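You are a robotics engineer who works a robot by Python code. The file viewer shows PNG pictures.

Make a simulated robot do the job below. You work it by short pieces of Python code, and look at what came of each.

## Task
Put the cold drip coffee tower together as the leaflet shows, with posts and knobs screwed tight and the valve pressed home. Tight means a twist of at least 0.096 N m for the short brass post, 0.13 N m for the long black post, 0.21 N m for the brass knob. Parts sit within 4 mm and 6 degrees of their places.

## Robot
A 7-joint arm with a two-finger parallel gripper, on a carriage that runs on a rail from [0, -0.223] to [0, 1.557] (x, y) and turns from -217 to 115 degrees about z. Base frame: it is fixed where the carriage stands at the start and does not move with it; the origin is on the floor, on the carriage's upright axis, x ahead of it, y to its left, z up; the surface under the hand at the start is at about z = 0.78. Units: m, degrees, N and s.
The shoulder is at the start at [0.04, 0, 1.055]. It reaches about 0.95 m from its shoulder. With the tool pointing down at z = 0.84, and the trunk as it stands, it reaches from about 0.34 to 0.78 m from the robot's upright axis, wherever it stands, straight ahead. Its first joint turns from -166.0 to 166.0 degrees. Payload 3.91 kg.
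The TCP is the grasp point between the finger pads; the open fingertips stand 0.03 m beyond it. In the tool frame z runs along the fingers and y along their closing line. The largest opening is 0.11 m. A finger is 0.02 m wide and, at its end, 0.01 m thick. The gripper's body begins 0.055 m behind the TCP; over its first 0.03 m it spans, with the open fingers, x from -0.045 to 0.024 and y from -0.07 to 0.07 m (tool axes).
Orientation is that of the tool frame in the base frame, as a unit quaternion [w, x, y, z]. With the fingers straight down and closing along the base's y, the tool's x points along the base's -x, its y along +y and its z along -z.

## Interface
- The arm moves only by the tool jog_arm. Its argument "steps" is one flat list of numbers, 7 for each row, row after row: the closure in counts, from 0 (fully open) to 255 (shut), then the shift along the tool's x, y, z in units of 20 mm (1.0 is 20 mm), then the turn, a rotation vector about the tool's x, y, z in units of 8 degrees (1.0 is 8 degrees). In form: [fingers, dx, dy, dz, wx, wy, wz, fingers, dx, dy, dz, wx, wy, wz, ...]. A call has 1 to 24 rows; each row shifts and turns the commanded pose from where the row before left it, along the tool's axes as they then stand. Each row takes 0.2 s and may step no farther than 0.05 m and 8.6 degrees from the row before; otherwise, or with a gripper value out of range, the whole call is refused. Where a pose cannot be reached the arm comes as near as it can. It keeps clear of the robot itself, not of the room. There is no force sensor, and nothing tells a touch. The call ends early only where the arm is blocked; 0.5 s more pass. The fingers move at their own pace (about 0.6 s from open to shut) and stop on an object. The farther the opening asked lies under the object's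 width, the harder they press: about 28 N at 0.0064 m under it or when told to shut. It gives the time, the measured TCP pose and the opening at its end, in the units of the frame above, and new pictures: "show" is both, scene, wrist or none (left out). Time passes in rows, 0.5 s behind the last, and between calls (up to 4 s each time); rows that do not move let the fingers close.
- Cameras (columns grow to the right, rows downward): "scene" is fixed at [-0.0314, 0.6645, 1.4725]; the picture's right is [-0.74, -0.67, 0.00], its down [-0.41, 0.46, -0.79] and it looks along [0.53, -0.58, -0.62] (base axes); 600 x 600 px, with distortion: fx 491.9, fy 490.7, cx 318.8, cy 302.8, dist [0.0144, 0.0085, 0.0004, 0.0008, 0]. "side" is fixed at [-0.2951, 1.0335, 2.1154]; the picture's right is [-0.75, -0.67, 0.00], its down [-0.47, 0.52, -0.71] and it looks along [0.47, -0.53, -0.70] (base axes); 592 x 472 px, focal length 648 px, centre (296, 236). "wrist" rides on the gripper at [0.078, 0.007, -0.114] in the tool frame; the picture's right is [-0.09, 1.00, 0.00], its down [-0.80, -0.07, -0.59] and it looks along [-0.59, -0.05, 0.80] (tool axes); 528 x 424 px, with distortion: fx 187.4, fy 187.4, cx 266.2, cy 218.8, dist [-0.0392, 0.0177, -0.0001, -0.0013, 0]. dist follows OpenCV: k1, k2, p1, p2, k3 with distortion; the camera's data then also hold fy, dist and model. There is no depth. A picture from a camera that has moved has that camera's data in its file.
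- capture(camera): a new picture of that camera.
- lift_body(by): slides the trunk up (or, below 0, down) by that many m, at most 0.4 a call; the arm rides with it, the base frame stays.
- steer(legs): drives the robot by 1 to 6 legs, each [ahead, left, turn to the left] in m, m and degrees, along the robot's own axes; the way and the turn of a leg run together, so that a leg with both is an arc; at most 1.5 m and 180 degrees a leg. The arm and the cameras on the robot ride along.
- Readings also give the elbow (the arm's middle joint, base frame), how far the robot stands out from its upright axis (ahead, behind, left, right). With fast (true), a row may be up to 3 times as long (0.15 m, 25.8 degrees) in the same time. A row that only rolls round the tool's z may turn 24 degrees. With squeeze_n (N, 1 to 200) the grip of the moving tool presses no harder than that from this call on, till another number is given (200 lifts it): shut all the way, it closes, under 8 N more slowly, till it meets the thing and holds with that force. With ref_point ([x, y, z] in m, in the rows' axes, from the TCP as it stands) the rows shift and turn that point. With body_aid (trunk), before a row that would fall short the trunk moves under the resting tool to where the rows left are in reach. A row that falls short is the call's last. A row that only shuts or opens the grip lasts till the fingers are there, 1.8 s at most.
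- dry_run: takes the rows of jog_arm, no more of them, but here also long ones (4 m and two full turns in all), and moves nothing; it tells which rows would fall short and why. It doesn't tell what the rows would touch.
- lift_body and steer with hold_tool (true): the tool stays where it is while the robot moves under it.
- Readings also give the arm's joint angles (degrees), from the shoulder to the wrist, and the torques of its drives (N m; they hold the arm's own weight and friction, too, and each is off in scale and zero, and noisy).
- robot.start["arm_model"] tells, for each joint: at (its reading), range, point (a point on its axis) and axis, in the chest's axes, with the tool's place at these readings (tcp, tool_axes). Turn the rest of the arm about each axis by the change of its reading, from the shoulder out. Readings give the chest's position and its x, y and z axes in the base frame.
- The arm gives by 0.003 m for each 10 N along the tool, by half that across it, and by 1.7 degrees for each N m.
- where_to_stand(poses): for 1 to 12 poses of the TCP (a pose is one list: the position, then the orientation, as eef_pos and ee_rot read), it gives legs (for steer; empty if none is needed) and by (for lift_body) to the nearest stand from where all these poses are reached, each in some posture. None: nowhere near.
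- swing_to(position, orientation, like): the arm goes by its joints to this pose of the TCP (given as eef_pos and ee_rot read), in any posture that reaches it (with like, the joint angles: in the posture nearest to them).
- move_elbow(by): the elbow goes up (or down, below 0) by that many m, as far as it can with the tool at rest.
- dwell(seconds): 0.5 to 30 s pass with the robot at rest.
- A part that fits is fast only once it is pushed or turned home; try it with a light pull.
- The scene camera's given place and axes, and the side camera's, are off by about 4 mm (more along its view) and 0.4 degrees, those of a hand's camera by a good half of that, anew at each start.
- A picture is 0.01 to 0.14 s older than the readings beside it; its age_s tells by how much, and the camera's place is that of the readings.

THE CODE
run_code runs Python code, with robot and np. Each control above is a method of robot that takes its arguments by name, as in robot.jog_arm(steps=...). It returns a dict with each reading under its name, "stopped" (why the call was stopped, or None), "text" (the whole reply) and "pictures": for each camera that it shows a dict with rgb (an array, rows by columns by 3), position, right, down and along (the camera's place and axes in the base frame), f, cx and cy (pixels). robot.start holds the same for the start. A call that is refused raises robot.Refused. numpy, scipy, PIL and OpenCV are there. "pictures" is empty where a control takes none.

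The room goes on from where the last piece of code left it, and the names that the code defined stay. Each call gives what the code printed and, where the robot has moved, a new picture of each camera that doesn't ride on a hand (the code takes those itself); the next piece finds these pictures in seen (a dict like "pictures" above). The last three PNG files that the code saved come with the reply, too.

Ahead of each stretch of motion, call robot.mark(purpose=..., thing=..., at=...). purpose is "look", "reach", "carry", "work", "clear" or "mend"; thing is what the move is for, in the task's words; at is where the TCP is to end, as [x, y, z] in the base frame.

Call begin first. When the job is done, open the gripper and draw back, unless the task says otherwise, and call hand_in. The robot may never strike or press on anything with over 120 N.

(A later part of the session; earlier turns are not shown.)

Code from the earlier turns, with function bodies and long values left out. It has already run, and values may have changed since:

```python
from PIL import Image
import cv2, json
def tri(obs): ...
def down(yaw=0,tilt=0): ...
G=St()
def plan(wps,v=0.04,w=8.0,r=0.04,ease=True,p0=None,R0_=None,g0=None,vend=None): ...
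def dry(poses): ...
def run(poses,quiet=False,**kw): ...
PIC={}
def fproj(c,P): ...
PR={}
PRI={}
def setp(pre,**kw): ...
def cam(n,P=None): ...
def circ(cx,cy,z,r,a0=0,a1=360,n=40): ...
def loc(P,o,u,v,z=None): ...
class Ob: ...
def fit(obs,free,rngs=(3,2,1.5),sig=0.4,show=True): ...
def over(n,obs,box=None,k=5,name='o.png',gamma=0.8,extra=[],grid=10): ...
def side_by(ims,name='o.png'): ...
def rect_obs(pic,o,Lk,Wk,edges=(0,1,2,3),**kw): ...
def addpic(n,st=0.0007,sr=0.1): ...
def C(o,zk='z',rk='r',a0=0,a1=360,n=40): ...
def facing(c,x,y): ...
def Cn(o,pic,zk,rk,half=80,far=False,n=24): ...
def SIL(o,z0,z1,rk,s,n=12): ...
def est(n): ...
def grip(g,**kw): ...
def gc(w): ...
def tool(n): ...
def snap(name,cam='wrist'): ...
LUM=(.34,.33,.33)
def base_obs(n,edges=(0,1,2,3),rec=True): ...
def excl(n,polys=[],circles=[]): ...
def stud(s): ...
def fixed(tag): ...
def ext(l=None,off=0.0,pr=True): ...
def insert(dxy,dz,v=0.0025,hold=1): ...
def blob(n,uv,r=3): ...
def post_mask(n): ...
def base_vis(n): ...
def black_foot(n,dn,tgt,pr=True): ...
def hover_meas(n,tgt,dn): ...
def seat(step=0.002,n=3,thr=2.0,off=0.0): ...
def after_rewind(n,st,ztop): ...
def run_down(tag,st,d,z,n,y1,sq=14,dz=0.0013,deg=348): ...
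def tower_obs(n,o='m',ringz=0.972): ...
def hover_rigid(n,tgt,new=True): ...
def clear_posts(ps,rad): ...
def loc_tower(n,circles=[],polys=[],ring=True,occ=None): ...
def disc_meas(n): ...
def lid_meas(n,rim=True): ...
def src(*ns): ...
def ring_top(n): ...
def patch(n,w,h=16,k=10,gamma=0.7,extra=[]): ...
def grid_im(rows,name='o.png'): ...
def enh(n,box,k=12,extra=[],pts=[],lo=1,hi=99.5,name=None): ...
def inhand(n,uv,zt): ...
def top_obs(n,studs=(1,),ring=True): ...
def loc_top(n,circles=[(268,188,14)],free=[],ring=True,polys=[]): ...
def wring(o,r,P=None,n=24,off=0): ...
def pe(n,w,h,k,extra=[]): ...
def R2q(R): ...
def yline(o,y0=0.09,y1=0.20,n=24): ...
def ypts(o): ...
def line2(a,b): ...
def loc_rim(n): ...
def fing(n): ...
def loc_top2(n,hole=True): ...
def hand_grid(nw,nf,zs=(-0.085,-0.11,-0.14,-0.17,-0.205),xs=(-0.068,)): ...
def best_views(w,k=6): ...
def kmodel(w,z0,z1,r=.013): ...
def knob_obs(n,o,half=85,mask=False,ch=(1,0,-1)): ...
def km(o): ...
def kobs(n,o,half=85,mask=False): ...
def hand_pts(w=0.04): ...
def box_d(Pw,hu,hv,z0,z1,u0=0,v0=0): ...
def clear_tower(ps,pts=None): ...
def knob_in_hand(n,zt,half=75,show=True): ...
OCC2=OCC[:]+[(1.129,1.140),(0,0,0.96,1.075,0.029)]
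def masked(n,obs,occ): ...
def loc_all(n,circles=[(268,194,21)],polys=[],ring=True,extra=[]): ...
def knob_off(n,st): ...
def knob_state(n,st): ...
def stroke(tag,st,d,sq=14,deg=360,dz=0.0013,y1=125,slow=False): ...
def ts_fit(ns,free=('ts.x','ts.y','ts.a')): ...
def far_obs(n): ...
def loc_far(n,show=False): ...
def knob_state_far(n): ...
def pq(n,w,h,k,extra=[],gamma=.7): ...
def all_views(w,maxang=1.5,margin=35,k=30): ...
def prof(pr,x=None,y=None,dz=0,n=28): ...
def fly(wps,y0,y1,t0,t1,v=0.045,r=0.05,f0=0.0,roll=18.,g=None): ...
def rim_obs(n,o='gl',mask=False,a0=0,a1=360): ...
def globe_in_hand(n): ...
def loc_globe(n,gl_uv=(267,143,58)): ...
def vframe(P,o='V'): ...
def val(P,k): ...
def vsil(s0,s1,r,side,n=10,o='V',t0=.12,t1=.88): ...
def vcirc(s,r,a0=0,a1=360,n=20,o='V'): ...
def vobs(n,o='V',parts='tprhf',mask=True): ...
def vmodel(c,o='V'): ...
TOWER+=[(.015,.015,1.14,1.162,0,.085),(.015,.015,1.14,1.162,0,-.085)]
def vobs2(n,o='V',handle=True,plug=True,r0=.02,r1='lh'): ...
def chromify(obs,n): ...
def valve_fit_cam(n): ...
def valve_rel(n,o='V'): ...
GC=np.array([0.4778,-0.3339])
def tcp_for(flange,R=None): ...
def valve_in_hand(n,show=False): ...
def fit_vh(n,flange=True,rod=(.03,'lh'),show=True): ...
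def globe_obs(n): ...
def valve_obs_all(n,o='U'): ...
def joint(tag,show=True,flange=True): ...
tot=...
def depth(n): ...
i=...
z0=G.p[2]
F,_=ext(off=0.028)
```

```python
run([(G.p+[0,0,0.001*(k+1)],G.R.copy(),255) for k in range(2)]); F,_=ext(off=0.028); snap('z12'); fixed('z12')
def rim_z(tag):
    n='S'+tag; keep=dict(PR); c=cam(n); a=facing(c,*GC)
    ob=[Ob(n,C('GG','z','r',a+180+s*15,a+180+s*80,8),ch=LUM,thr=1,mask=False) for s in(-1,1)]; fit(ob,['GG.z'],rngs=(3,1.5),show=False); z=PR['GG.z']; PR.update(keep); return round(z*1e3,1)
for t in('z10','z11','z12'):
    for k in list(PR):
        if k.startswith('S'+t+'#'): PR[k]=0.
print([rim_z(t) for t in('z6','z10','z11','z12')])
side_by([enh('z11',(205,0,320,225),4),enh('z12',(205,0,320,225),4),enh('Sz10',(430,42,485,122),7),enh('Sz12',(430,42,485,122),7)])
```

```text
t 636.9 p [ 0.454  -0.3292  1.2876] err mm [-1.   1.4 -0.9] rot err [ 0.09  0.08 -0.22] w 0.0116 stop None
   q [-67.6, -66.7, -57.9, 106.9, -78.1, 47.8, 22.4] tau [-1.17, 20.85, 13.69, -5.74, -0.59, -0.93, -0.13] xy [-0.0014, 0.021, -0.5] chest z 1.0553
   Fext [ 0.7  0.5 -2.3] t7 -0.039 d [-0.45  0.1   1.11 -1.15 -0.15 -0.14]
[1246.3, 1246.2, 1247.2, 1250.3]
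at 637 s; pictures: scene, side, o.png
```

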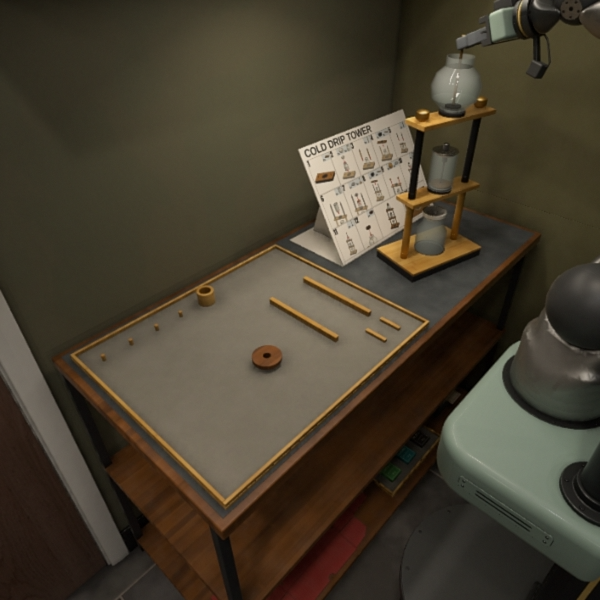

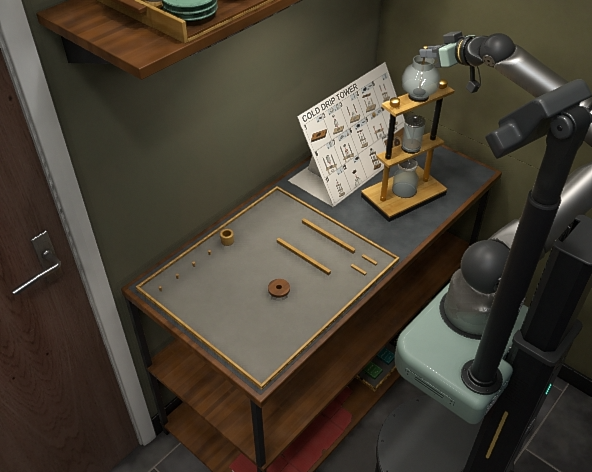

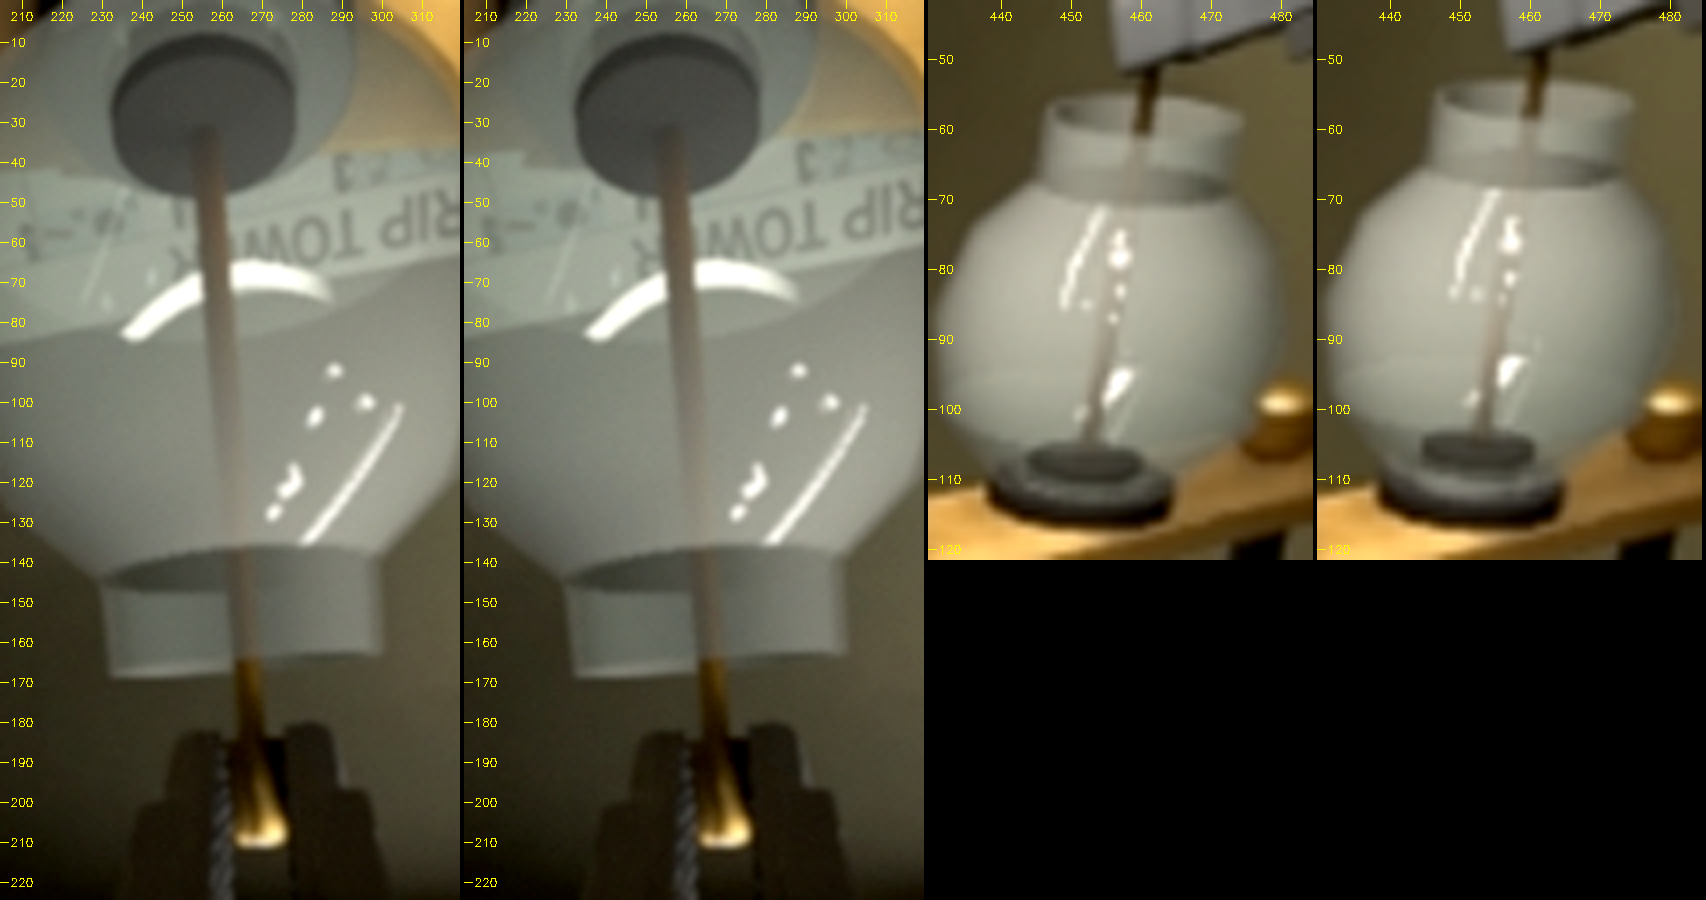

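```python
insert((0,0),0.0046,v=0.0012,hold=0); F,_=ext(off=0.028)
if F[2]<1.5: seat(step=0.001,n=3,thr=1.5,off=0.028)
robot.mark(purpose='clear',thing='valve',at=(G.p-0.05*G.R[:,2]).tolist())
grip(gc(0.034)); snap('z13'); fixed('z13'); print(rim_z('z13'))
LC=np.array([PR['lid.x'],PR['lid.y'],0.798]); vs=best_views(LC,8); print(vs)
lm=[circ(LC[0],LC[1],0.8032,.0293,n=30),circ(LC[0],LC[1],0.7955,.0293,n=30),circ(LC[0],LC[1],0.7875,.024,n=30)]
grid_im([[enh('Sz13',(425,30,490,122),6),pq('Sz13',LC,22,12),pq('Sz13',LC,22,12,lm)],[pq(n,LC,60,3,lm) for n in vs[:4]]])
```

```text
t 638.1 p [ 0.4531 -0.3287  1.2835] err mm [-1.9  1.9 -0.4] rot err [ 0.02 -0.01 -0.12] w 0.0116 stop None
   q [-67.4, -67.0, -58.3, 107.4, -78.5, 47.2, 22.6] tau [-0.39, 19.44, 12.29, -5.17, -0.58, -0.73, -0.03] xy [-0.0014, 0.021, -0.5] chest z 1.0553
   Fext [-0.2  1.3  0.2] t7 0.061 d [ 0.33 -1.22 -0.34 -0.57 -0.14  0.06]
   Fext [-3.9  2.7  6.1] t7 -0.079 d [-0.46 -1.99 -3.73 -0.04  0.2   0.73]
t 639.5 p [ 0.453  -0.3279  1.2803] err mm [-2.   2.7 -2.6] rot err [ 0.01 -0.07 -0.12] w 0.0344 stop None
   q [-67.4, -67.0, -58.5, 107.6, -78.6, 46.9, 22.8] tau [-1.37, 20.6, 12.6, -5.4, -0.44, -0.6, -0.05] xy [-0.0014, 0.021, -0.5] chest z 1.0552
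1246.2
['o2', 'o3', 'o1', 'y2', 'c1', 'f1', 'q1', 'y1']
at 640 s; pictures: scene, side, o.png
```

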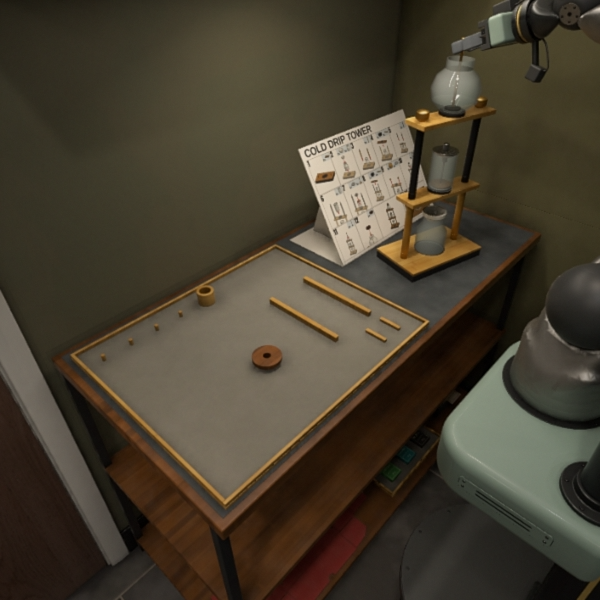

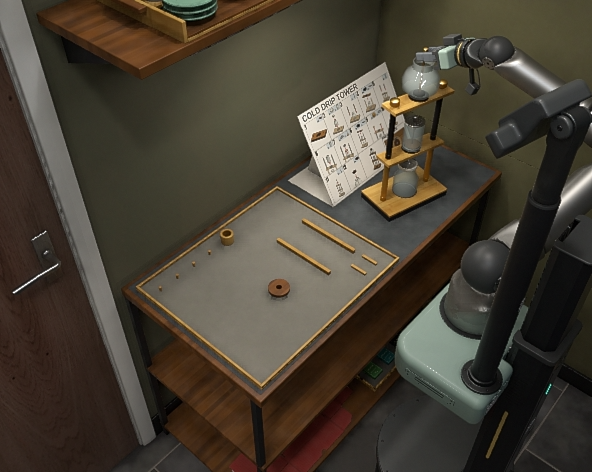

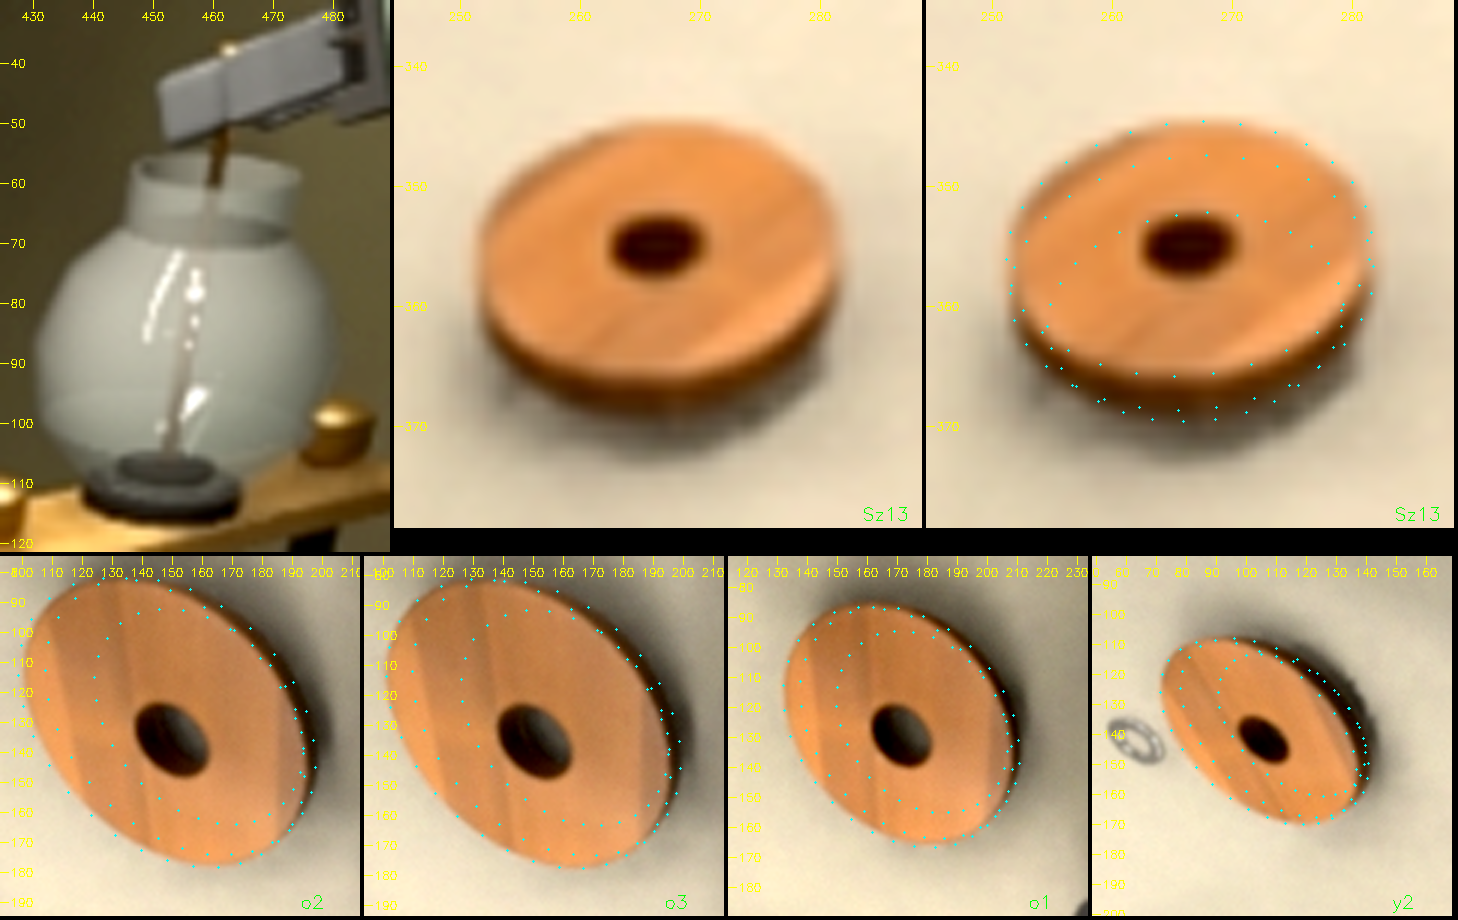

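```python
Rl=down(-10,15); cen=np.r_[LC[:2],0.7995]; LG=cen+Rl[:,2]*(0.0019-0.03); LH=LG-0.03*Rl[:,2]; print(LG,LH)
TOWER.append((.007,.007,1.248,1.285))
ps=plan([(G.p-0.05*G.R[:,2],None,None),([0.39,-0.19,1.29],down(-10,55),gc(0.05)),([0.46,0.16,1.0],down(-10,22),gc(0.074)),(LH-0.05*Rl[:,2],Rl,None),(LH,Rl,None)],v=0.046,w=8,r=0.04)
print(len(ps),clear_tower(ps)); r_=dry(ps+[(LG,Rl,gc(.074))])
robot.mark(purpose='reach',thing='wooden lid',at=LG.tolist())
if 'every row' in r_['text']:
    run(ps); ext(); snap('w1'); fixed('w1'); print(G.last['elbow'])
    def lid_obs(n,o='lid',half=100): return [Ob(n,Cn(o,n,'z','r',far=True,half=half),ch=(1,0,-1),thr=1,mask=half>80),Ob(n,C(o,'z','rh',n=16),ch=(1,0,0),thr=1,mask=False)]
    ob=lid_obs('w1'); fit(ob,['w1#'],rngs=(5,3,1.5)); print(tool('w1')[0],est('w1')[0])
    side_by([over('w1',ob,box=(205,130,335,240),k=5,name=None),enh('Sw1',(425,25,490,122),6),enh('Dw1',(395,35,450,105),8)])
```

```text
[0.4925 0.2187 0.8266] [0.4848 0.22   0.8556]
21 [8, 26, 29, 35, 52, 75, 106, 116, 134, 163, 190, 215, 245, 278, 313, 341, 358, 373, 375, 375, 373]
DRY 22 every row is in reach
t 644.8 p [0.4863 0.2209 0.8519] err mm [ 1.5  0.9 -3.7] rot err [ 0.08 -0.01 -0.29] w 0.0733 stop None
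   q [-159.3, -57.4, -115.7, 118.0, -86.1, 57.0, 103.0] tau [-0.07, 23.03, 10.2, -4.37, -0.47, 0.11, -0.09] xy [-0.0014, 0.021, -0.5] chest z 1.055
   Fext [-2.1 -0.4  3.6] t7 -0.015 d [ 0.65 -1.36 -0.8  -0.53 -0.14 -0.06]
[0.3601, -0.0661, 1.2463]

  w1 36 med|r| 0.27;
[0.4857 0.2217 0.8518] [0.4865 0.2214 0.8524]
at 645 s; pictures: scene, side, o.png
```

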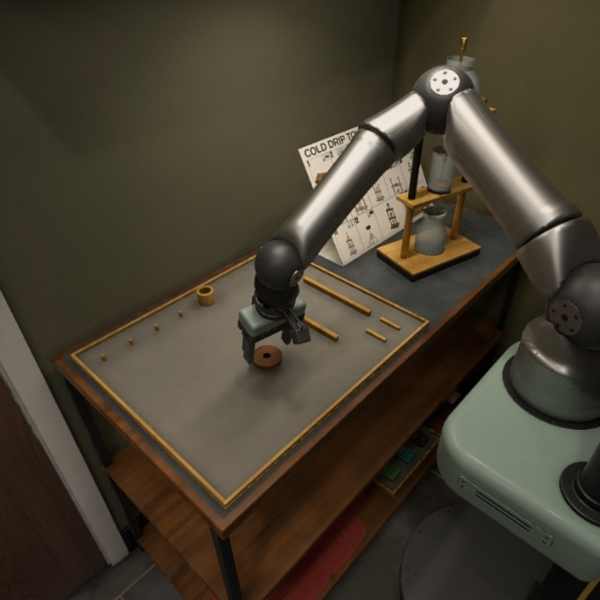

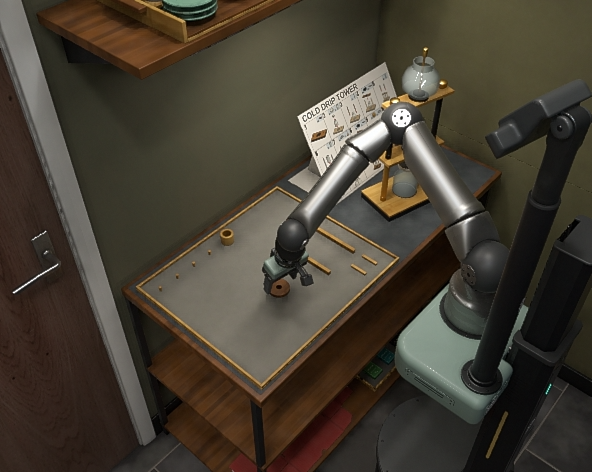

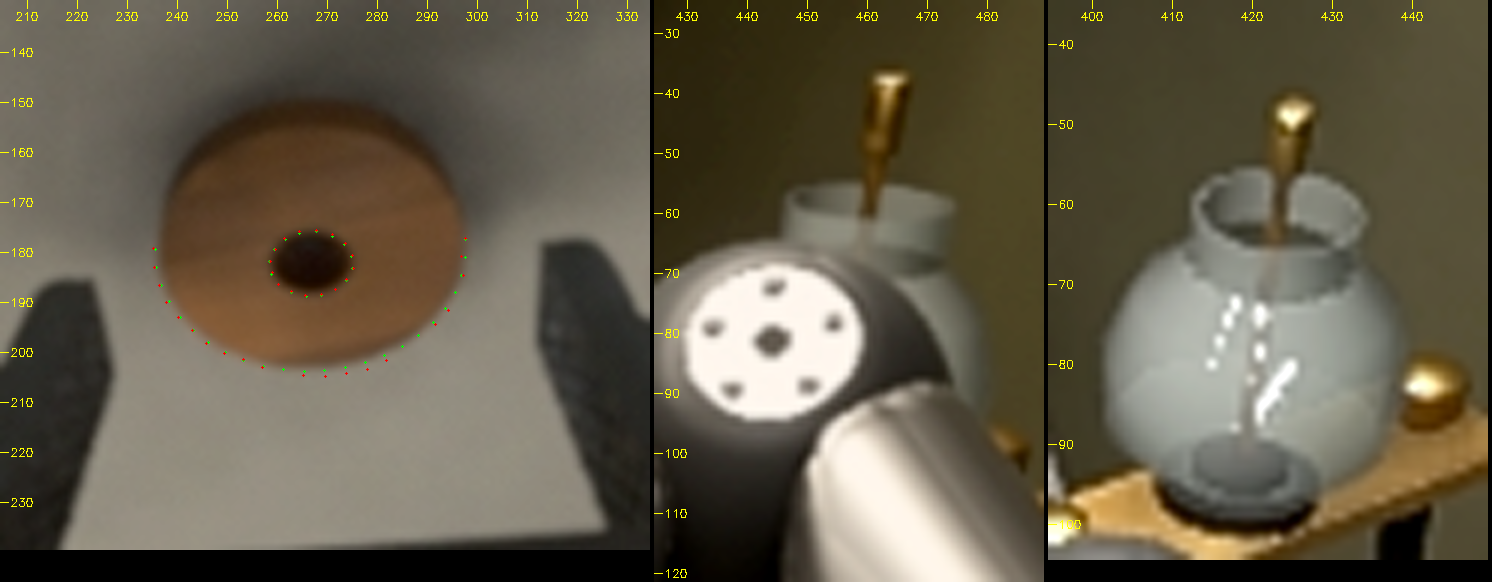

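```python
def lid_obs(n,o='lid',half=90,mask=True): return [Ob(n,Cn(o,n,'z','r',far=True,half=half),ch=(0,.5,.5),thr=1,mask=mask),Ob(n,C(o,'z','rh',n=16),ch=(1,0,0),thr=1,mask=False,w=1.3)]
ob=lid_obs('w1'); fit(ob,['w1#','lid.r'],rngs=(3,1.5)); pt,Rt=tool('w1'); print(pt)
d=LG-pt
run(plan([(G.p+d*0.4+0.6*(d-Rl[:,2]*(d@Rl[:,2])),None,gc(0.068)),(G.p+d,None,gc(0.068))],v=0.012,r=0.005)); ext(); snap('w2')
ob=lid_obs('w2'); fit(ob,['w2#'],rngs=(4,2,1.5)); pt,Rt=tool('w2'); print(pt,est('w2')[0],'to target',(LG-pt)*1e3,Rt.T@(LG-pt)*1e3)
over('w2',ob,box=(205,140,335,245),k=6);
```

```text
lid.r=29.5(0.2)
  w1 40 med|r| 0.06;
[0.4852 0.2216 0.8527]
t 645.7 p [0.493  0.2206 0.8268] err mm [ 0.9  3.5 -2.8] rot err [ 0.08 -0.01 -0.29] w 0.0682 stop None
   q [-160.6, -60.1, -118.4, 116.7, -89.3, 56.0, 104.0] tau [-0.56, 23.99, 10.35, -3.5, -0.4, 0.17, 0.05] xy [-0.0014, 0.021, -0.5] chest z 1.055
   Fext [-1.  -0.2  3.1] t7 0.125 d [ 0.16 -1.2  -0.74 -0.01 -0.08 -0.  ]

  w2 38 med|r| 0.05;
[0.4923 0.2195 0.8275] [0.4932 0.2201 0.8268] to target [ 0.2095 -0.857  -0.858 ] [-0.1304 -0.8024  0.924 ]
at 646 s; pictures: scene, side, o.png
```

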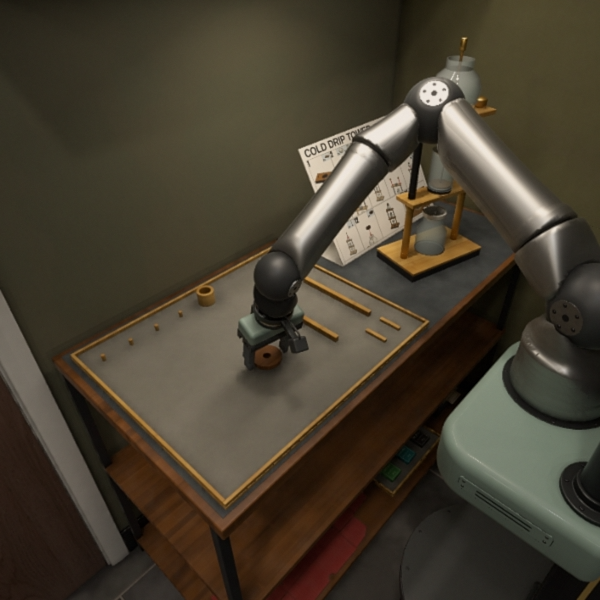

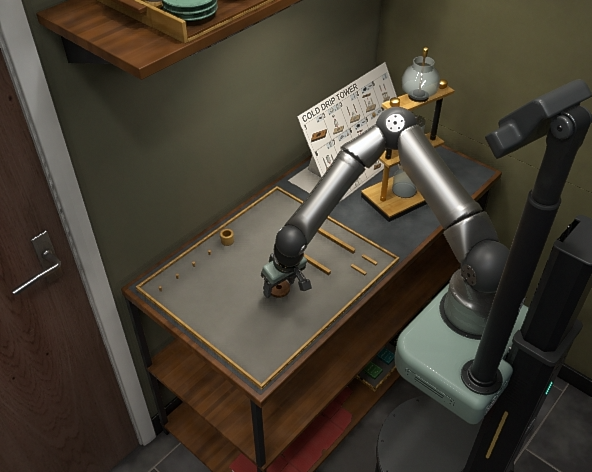

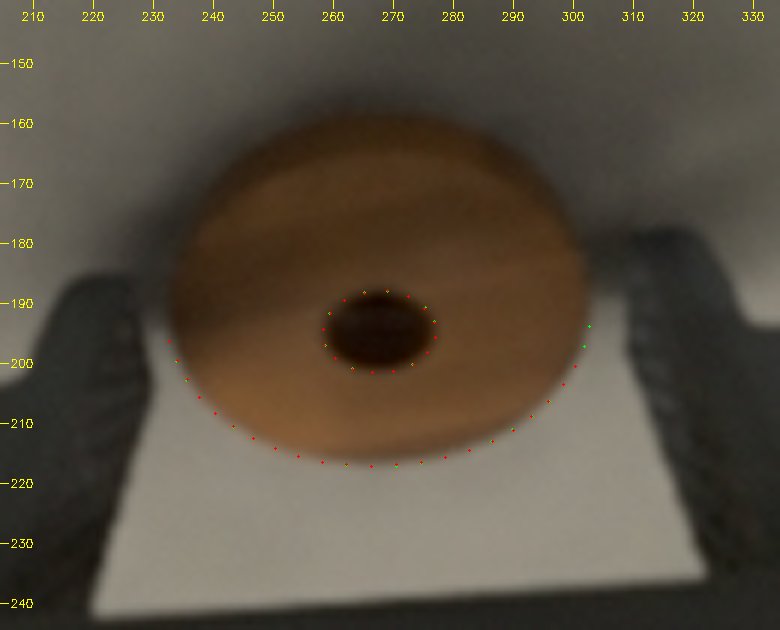

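```python
p1=G.p+[0.0001,-0.0006,-0.0007]
run([(p1,G.R.copy(),G.g),(p1,G.R.copy(),255)],squeeze_n=16); ext(); snap('w3')
def lid_in_hand(n,zt=None):
    pt,Rt=tool(n); c0=pt+Rt@LIN; setp('hl',x=c0[0],y=c0[1],z=c0[2],r=PR['lid.r'],rh=PR['lid.rh'])
    ob=lid_obs(n,'hl',half=65,mask=False); fit(ob,['hl.x','hl.y'],rngs=(3,1.5),show=False); w=Rt.T@(np.array([PR['hl.x'],PR['hl.y'],PR['hl.z']])-pt); print('lid top centre in hand',(w*1e3).round(2)); return ob,w
# height from the tray: lid top stays at 0.8032; its picture then fixes the hand
keep={k:PR[k] for k in('lid.x','lid.y')}
ob=lid_obs('w3',half=65,mask=False); PRI['lid.x']=(PR['lid.x'],.0004); PRI['lid.y']=(PR['lid.y'],.001); fit(ob,['w3#','lid.x','lid.y'],rngs=(3,1.5)); pt,Rt=tool('w3')
LIN=Rt.T@(np.array([PR['lid.x'],PR['lid.y'],PR['lid.z']])-pt); print(pt,LIN,'up in hand',Rt.T@[0,0,1]); LUP=Rt.T@np.array([0,0,1.])
HT,rs=tri([(cam('Sw1'),(463.6,37.3)),(cam('Dw1'),(425.2,48.3))]); print('handle top',HT,rs,tri([(cam('Sz6'),(460.6,58.3)),(cam('Dz6'),(423.3,60.6))])[0])
over('w3',ob,box=(205,140,335,245),k=6);
```

```text
t 646.6 p [0.4951 0.2188 0.8259] err mm [ 2.9  2.3 -3. ] rot err [ 0.08 -0.01 -0.29] w 0.0571 stop None
   q [-160.5, -60.1, -118.4, 116.6, -89.3, 55.9, 103.8] tau [-0.82, 23.15, 10.32, -4.44, -0.33, 0.17, -0.08] xy [-0.0014, 0.021, -0.5] chest z 1.055
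   Fext [-2.3 -0.7  4.4] t7 -0.005 d [-0.1  -1.99 -0.78 -0.99 -0.01 -0.  ]
lid.x=499.9(0.4) lid.y=217.2(0.6)
  w3 40 med|r| 0.07;
[0.4938 0.2185 0.8267] [ 0.0001 -0.0001  0.0243] up in hand [-0.2581 -0.0017 -0.9661]
handle top [ 0.4764 -0.3298  1.284 ] [array([-0.1, -0. ]), array([0., 0.])] [ 0.4782 -0.3344  1.246 ]
at 647 s; pictures: scene, side, o.png
```

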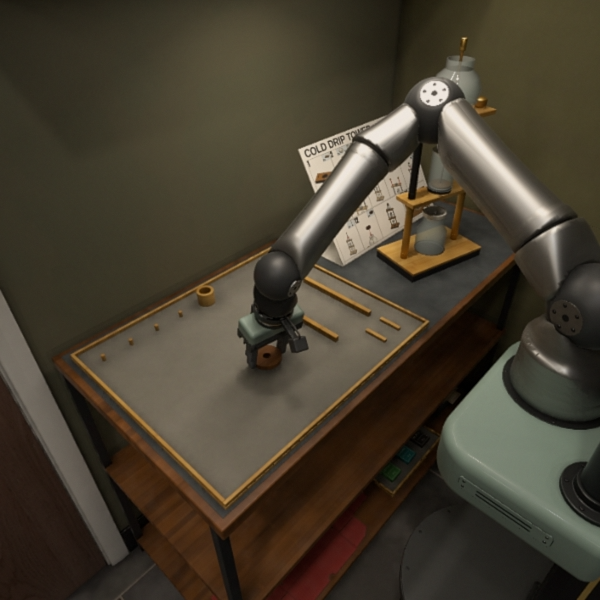

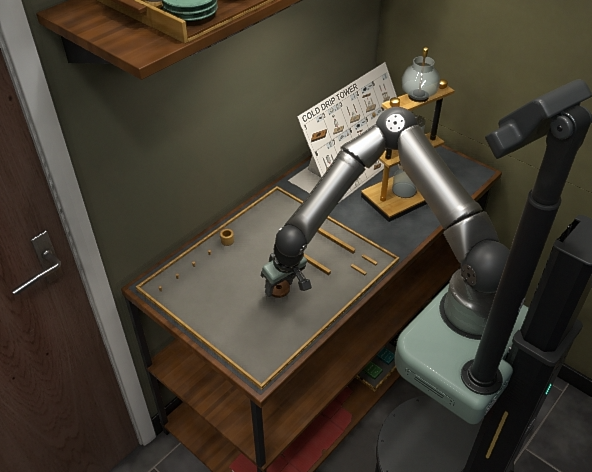

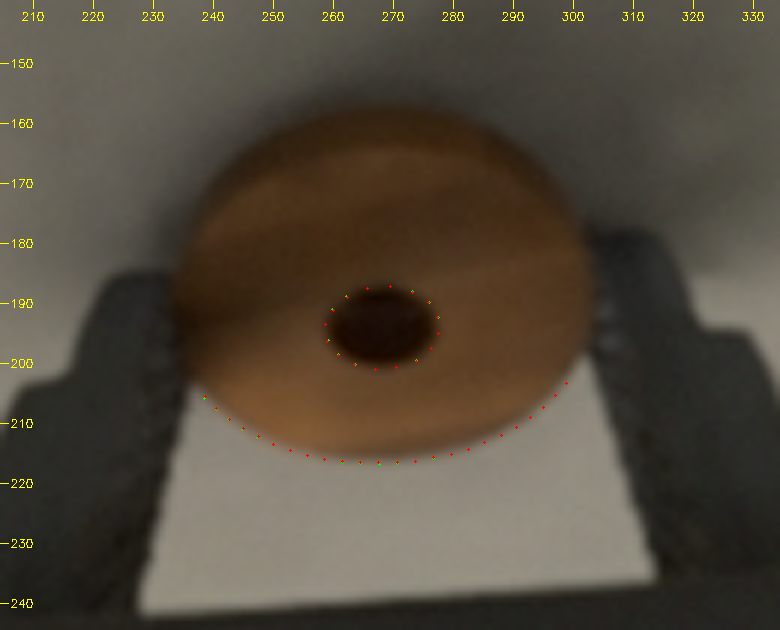

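```python
HL=np.r_[GC+[0,0.001],1.3115]-Rl@LIN; print(HL)
ps=plan([(G.p+[0,-0.003,0.05],None,255),([0.455,0.0,1.20],None,None),([0.44,-0.17,1.345],None,None),(HL+[-0.004,0.02,0.012],None,None),(HL,None,None)],v=0.045,r=0.06)
lp=np.array([LIN+Rl.T@q for q in np.vstack([circ(0,0,z,.03,n=12) for z in(0,-.016)]+[[[0,0,-.016]]])])
print(len(ps),clear_tower(ps,lp),clear_tower(ps)); print('x max above 1.5:',max(q[0] for p_,R_,_ in ps for q in p_+hand_pts()@R_.T if q[2]>1.5)); r_=dry(ps)
robot.mark(purpose='carry',thing='wooden lid',at=(np.r_[GC,1.256]-Rl@LIN).tolist())
if 'every row' in r_['text']:
    run(ps); ext(); snap('w4'); fixed('w4'); print(G.last['elbow']); ob,w=lid_in_hand('w4')
    im=PIC['w4']['rgb']; Image.fromarray(cv2.resize(im[:260,130:400],None,fx=4,fy=4,interpolation=cv2.INTER_CUBIC)).save('p.png')
    side_by([enh('Sw4',(430,5,500,100),7),enh('Dw4',(400,20,455,90),10)])
```

```text
[ 0.4717 -0.3317  1.335 ]
22 [393, 391, 377, 361, 340, 316, 296, 275, 245, 220, 194, 170, 151, 138, 111, 84, 65, 49, 24, 21, 14, 10] [366, 368, 349, 327, 306, 279, 253, 229, 210, 198, 190, 172, 150, 139, 133, 107, 82, 67, 44, 31, 22, 18]
x max above 1.5: 0.46899748781504746
DRY 22 every row is in reach
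t 651.5 p [ 0.4705 -0.3314  1.3322] err mm [-1.2  0.3 -2.8] rot err [-0.02  0.12 -0.3 ] w 0.0571 stop None
   q [-102.8, -45.6, -80.6, 52.2, -55.5, 106.5, -1.1] tau [-0.33, 24.12, 8.13, -3.95, 0.0, -0.21, -0.03] xy [-0.0014, 0.021, -0.5] chest z 1.0536
   Fext [-0.3  0.4  0.9] t7 0.045 d [ 0.39 -0.75 -0.36 -0.19  0.09 -0.04]
[0.1346, -0.2298, 1.3223]
lid top centre in hand [ 0.36  0.09 24.21]
at 651 s; pictures: scene, side, p.png, o.png
```

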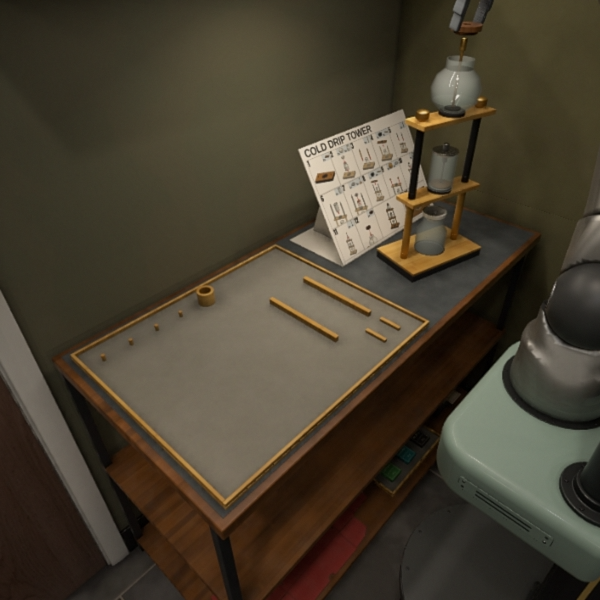

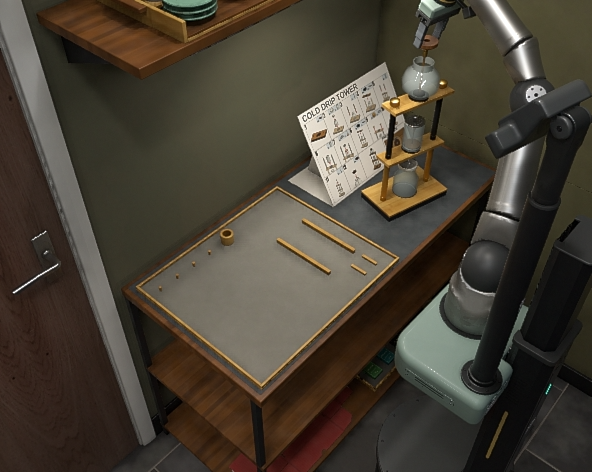

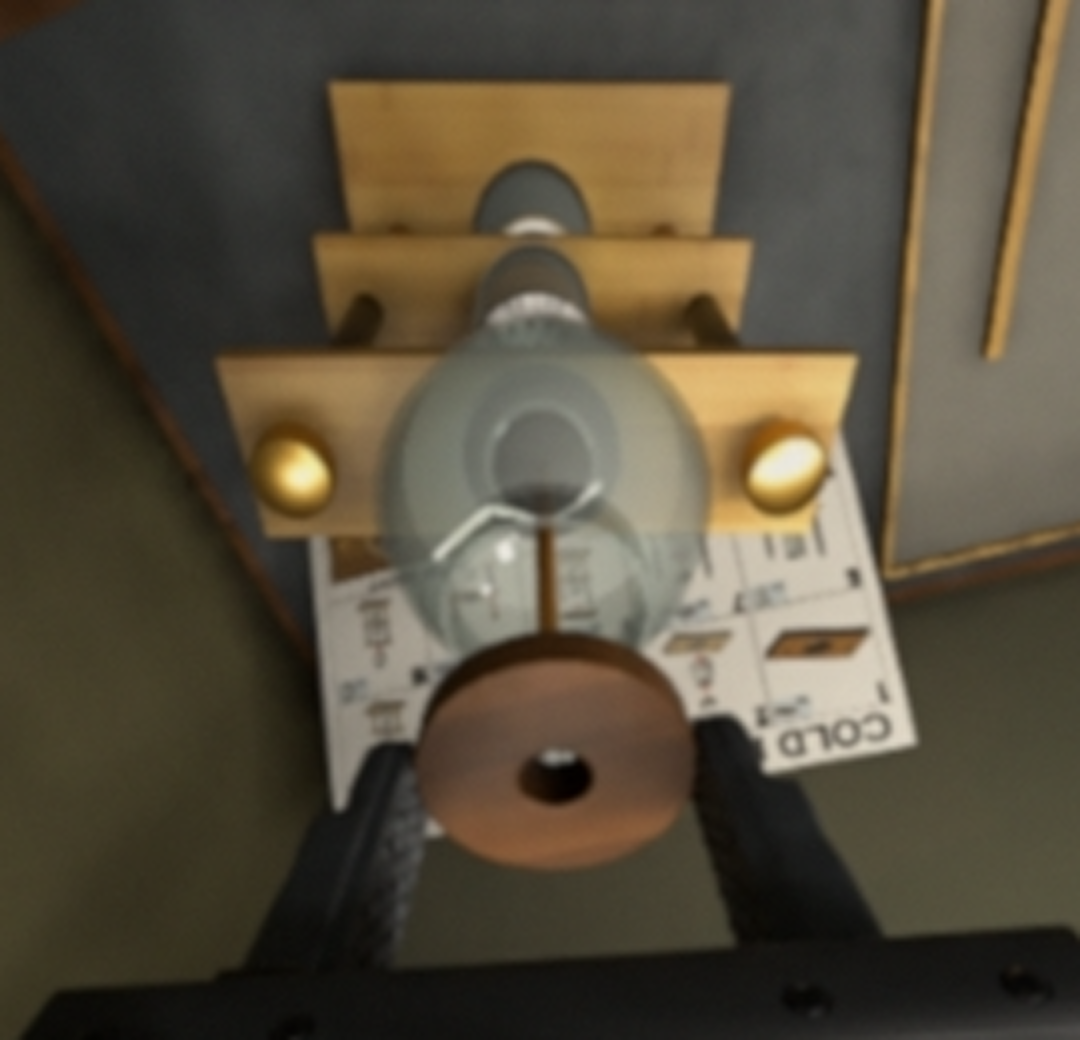

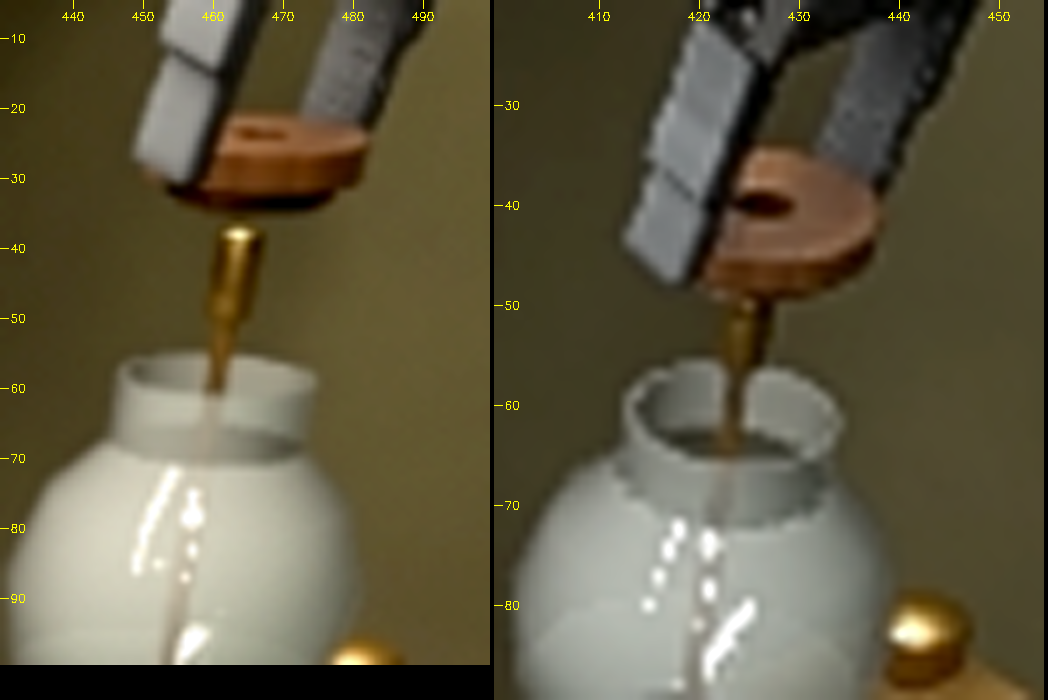

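```python
def loc_lid(n):
    c=cam(n); u=fproj(c,np.r_[GC,1.19])[0]; rr=np.linalg.norm(fproj(c,np.r_[GC+[0,.052],1.19])[0]-u)
    excl(n,circles=[(u[0],u[1],rr+2),(268,188,39)])
    for s in(-1,1):
        U=fproj(c,np.vstack([circ(*stud(s)[:2],z,.016,n=12) for z in(1.14,1.162)])); cv2.fillConvexPoly(PIC[n]['m'],cv2.convexHull(U.round().astype(np.int32)),1)
    top=rect_obs(n,'ts','sh1.L','sh1.W',ch=LUM,thr=1.5)
    for o in top[:3]:
        uv=fproj(c,o.f(PR,c)); t=uv[-1]-uv[0]; nn=np.array([-t[1],t[0]]); o.pol=1 if nn@(fproj(c,loc(PR,'ts',0,0))[0]-uv[len(uv)//2])>0 else -1
    ob=top+masked(n,rect_obs(n,'m','sh1.L','sh1.W',ch=LUM,thr=2.),OCC2[-4:])+masked(n,base_obs(n,rec=False),OCC2)
    fit(ob,[n+'#'],rngs=(4,2,1.5)); pt,Rt=tool(n); lc=pt+Rt@LIN; print('tool',pt,'est',est(n)[0],'lid top centre',lc,'up',(Rt@LUP).round(4)); return ob,lc
ob,lc=loc_lid('w4')
n='w4'
# scene camera: shift-calibrate on the globe, then find handle and lid sideways
for m_ in('Sw4','Dw4'): addpic(m_); fit(globe_obs(m_),[m_+'#'],rngs=(3,2,1.5),show=False)
setp('U',x=GC[0],y=GC[1],z=1.1546,u=0,v=0); PRI['U.u']=(0,.03); PRI['U.v']=(0,.03); PRI['U.x']=(GC[0],.0007); PRI['U.y']=(GC[1],.0007)
vo=chromify([Ob(n,vsil(.045,.09,'rr',s,10,'U'),ch=(1,0,0),thr=1.5,mask=False) for s in(-1,1)],n)+[Ob(n,vcirc(0,'rf',0,340,18,'U'),ch=LUM,thr=.7,mask=False)]
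for m_ in('Sw4',): vo+=chromify([Ob(m_,vsil('lh','le','rh',s,8,'U'),ch=(1,0,0),thr=1.5,mask=False) for s in(-1,1)]+[Ob(m_,vsil(.094,'lh','rr',s,4,'U'),ch=(1,0,0),thr=1.5,mask=False) for s in(-1,1)],m_)
fit(vo,['U.x','U.y','U.u','U.v'],rngs=(2,1.5)); O_,e_=vframe(PR,'U'); HT=O_+e_*PR['vs.le']; print('handle top',HT,'lid->handle',(HT-lc)*1e3)
exl=[circ(*lc,.0293,n=24),circ(*lc,.008,n=12),circ(*(lc-[0,0,.0157]),.0235,n=24),circ(*HT,.006,n=8)]
side_by([over(n,ob+vo,box=(175,10,355,225),k=4,name=None,extra=[circ(*GC,1.248,.0265,n=30)]),over('Sw4',vo,box=(440,12,490,72),k=12,extra=exl,name=None)])
```

```text
w4 102 med|r| 0.15;
tool [ 0.4697 -0.3315  1.3326] est [ 0.4698 -0.3311  1.3317] lid top centre [ 0.4756 -0.3328  1.3091] up [ 0.004  -0.0007  1.    ]
U.x=476.6(0.2) U.y=-333.4(0.2) U.u=20.7(3.5) U.v=-23.4(4.2)
  Sw4 24 med|r| 0.33;  w4 28 med|r| 0.18;
handle top [ 0.4792 -0.3365  1.2837] lid->handle [  3.5864  -3.6564 -25.4187]
at 651 s; pictures: o.png
```

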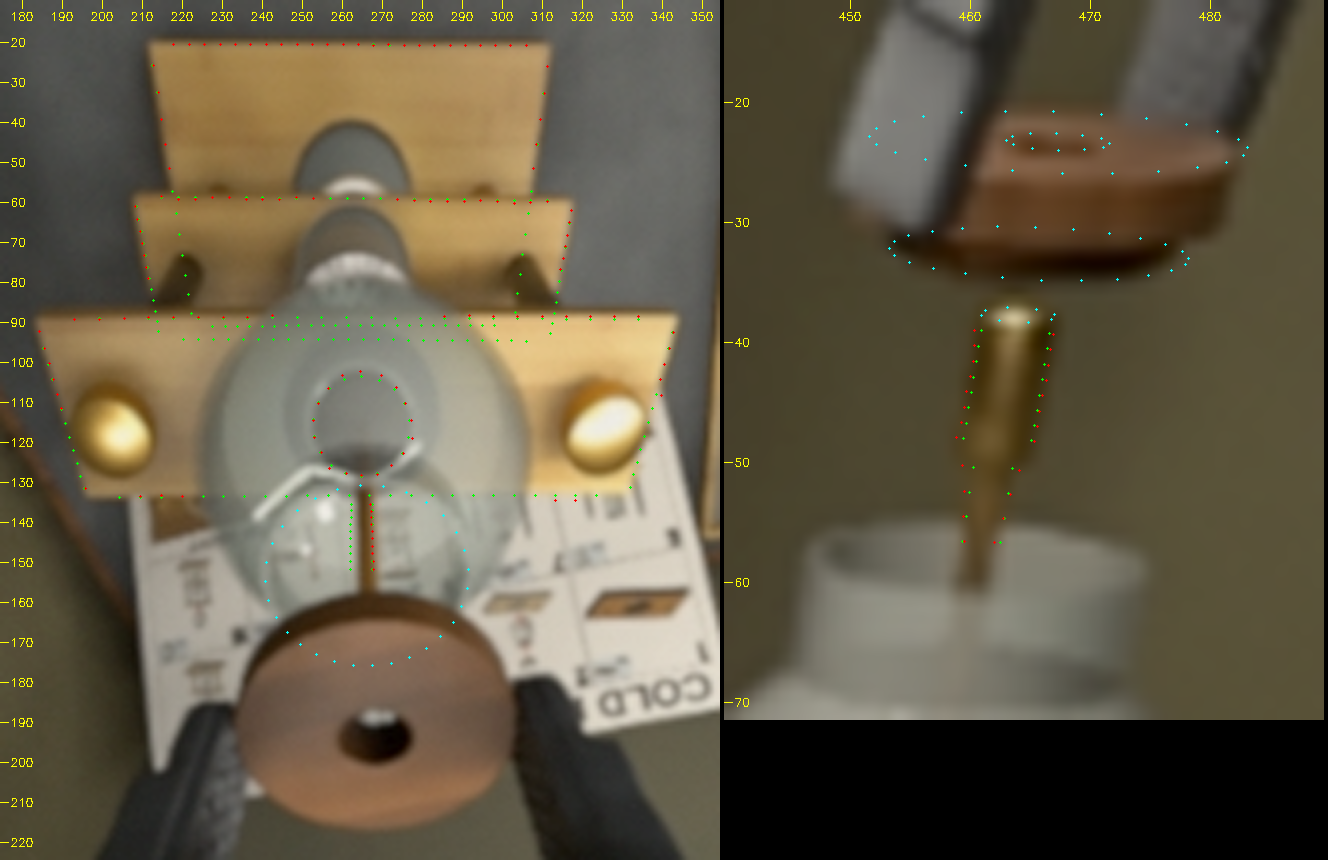

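```python
setp('U',x=GC[0],y=GC[1],z=1.1546,u=0,v=0)
vo=chromify([Ob(n,vsil(.045,.098,0.,1,14,'U'),pol='ridge',thr=1,mask=False)],n)+[Ob(n,vcirc(0,'rf',0,340,18,'U'),ch=LUM,thr=.7,mask=False,w=.5)]
vo+=chromify([Ob('Sw4',vsil('lh','le','rh',s,8,'U'),ch=(1,0,0),thr=1.5,mask=False) for s in(-1,1)],'Sw4')
fit(vo,['U.x','U.y','U.u','U.v'],rngs=(2,1.5)); O_,e_=vframe(PR,'U'); HT=O_+e_*PR['vs.le']; print('handle top',HT,'lid->handle',(HT-lc)*1e3)
keep=dict(PR); ro=[Ob(n,C('GG','z','r',facing(cam(n),*GC)-80,facing(cam(n),*GC)+80,20),ch=LUM,thr=.7,mask=False)]
over(n,vo,box=(230,95,305,175),k=10,extra=[circ(*GC,1.248,.0265,n=40)]);
```

```text
U.x=476.7(0.4) U.y=-333.4(0.3) U.u=7.6(4.3) U.v=-2.1(4.9)
  Sw4 16 med|r| 0.29;  w4 32 med|r| 0.12;
handle top [ 0.4777 -0.3336  1.2838] lid->handle [  2.07    -0.8379 -25.3596]
at 651 s; pictures: o.png
```

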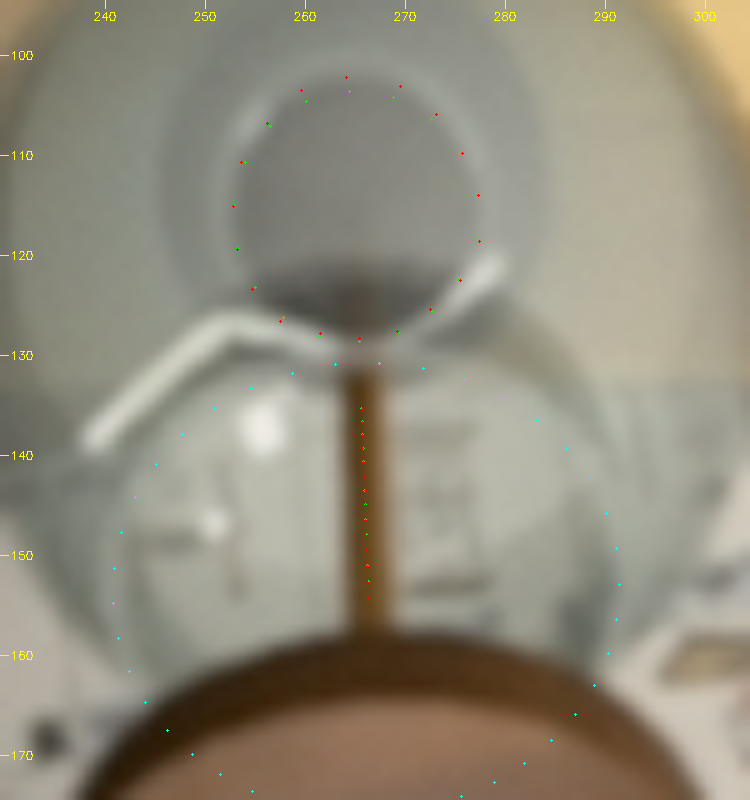

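```python
run(plan([(G.p+[0.0019,-0.0008,-0.003],None,255),(G.p+[0.0019,-0.0008,-0.007],None,255)],v=0.003,r=0.001)); F0,_=ext(); snap('w5'); ob,lc=loc_lid('w5'); d=HT[:2]-lc[:2]; print('lid->handle',d*1e3,'gap',(lc[2]-.0157-HT[2])*1e3)
if np.linalg.norm(d)<0.0016:
    insert(d*0.7,0.007,v=0.0014,hold=0); F,_=ext(); snap('w6'); fixed('w6'); ob,lc=loc_lid('w6'); d=GC-lc[:2]; print('lid->axis',d*1e3,'gap',(lc[2]-.0157-HT[2])*1e3)
    side_by([enh('w6',(215,120,325,225),5),enh('Sw6',(435,12,495,80),8)])
```

```text
t 652.5 p [ 0.4724 -0.3317  1.3253] err mm [-1.2  0.8 -2.7] rot err [-0.02  0.12 -0.3 ] w 0.0571 stop None
   q [-102.3, -46.0, -80.6, 53.7, -55.4, 105.6, -0.4] tau [-0.23, 23.31, 8.71, -4.09, -0.06, -0.19, -0.09] xy [-0.0014, 0.021, -0.5] chest z 1.0536
   Fext [-0.4  0.5  1.2] t7 -0.015 d [ 0.49 -1.5   0.02 -0.22  0.03 -0.03]

  w5 104 med|r| 0.14;
tool [ 0.4721 -0.331   1.3268] est [ 0.4725 -0.3305  1.3255] lid top centre [ 0.478  -0.3323  1.3033] up [ 0.004  -0.0007  1.    ]
lid->handle [-0.2784 -1.3143] gap 3.8811024757261503
t 654.1 p [ 0.4724 -0.3311  1.3186] err mm [-1.1  2.3 -2.4] rot err [-0.02  0.12 -0.3 ] w 0.0571 stop None
   q [-101.1, -46.4, -80.2, 55.7, -55.1, 104.5, 0.2] tau [-0.61, 23.65, 8.82, -4.36, -0.06, -0.14, -0.05] xy [-0.0014, 0.021, -0.5] chest z 1.0536
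   Fext [-0.1  0.4  0.8] t7 0.025 d [ 0.11 -1.07 -0.1  -0.38  0.03  0.02]

  w6 102 med|r| 0.14;
tool [ 0.4722 -0.3313  1.3189] est [ 0.4723 -0.3309  1.3182] lid top centre [ 0.4781 -0.3326  1.2954] up [ 0.0038 -0.0004  1.    ]
lid->axis [-0.3186 -1.2948] gap -4.076470028046897
at 654 s; pictures: scene, side, o.png
```

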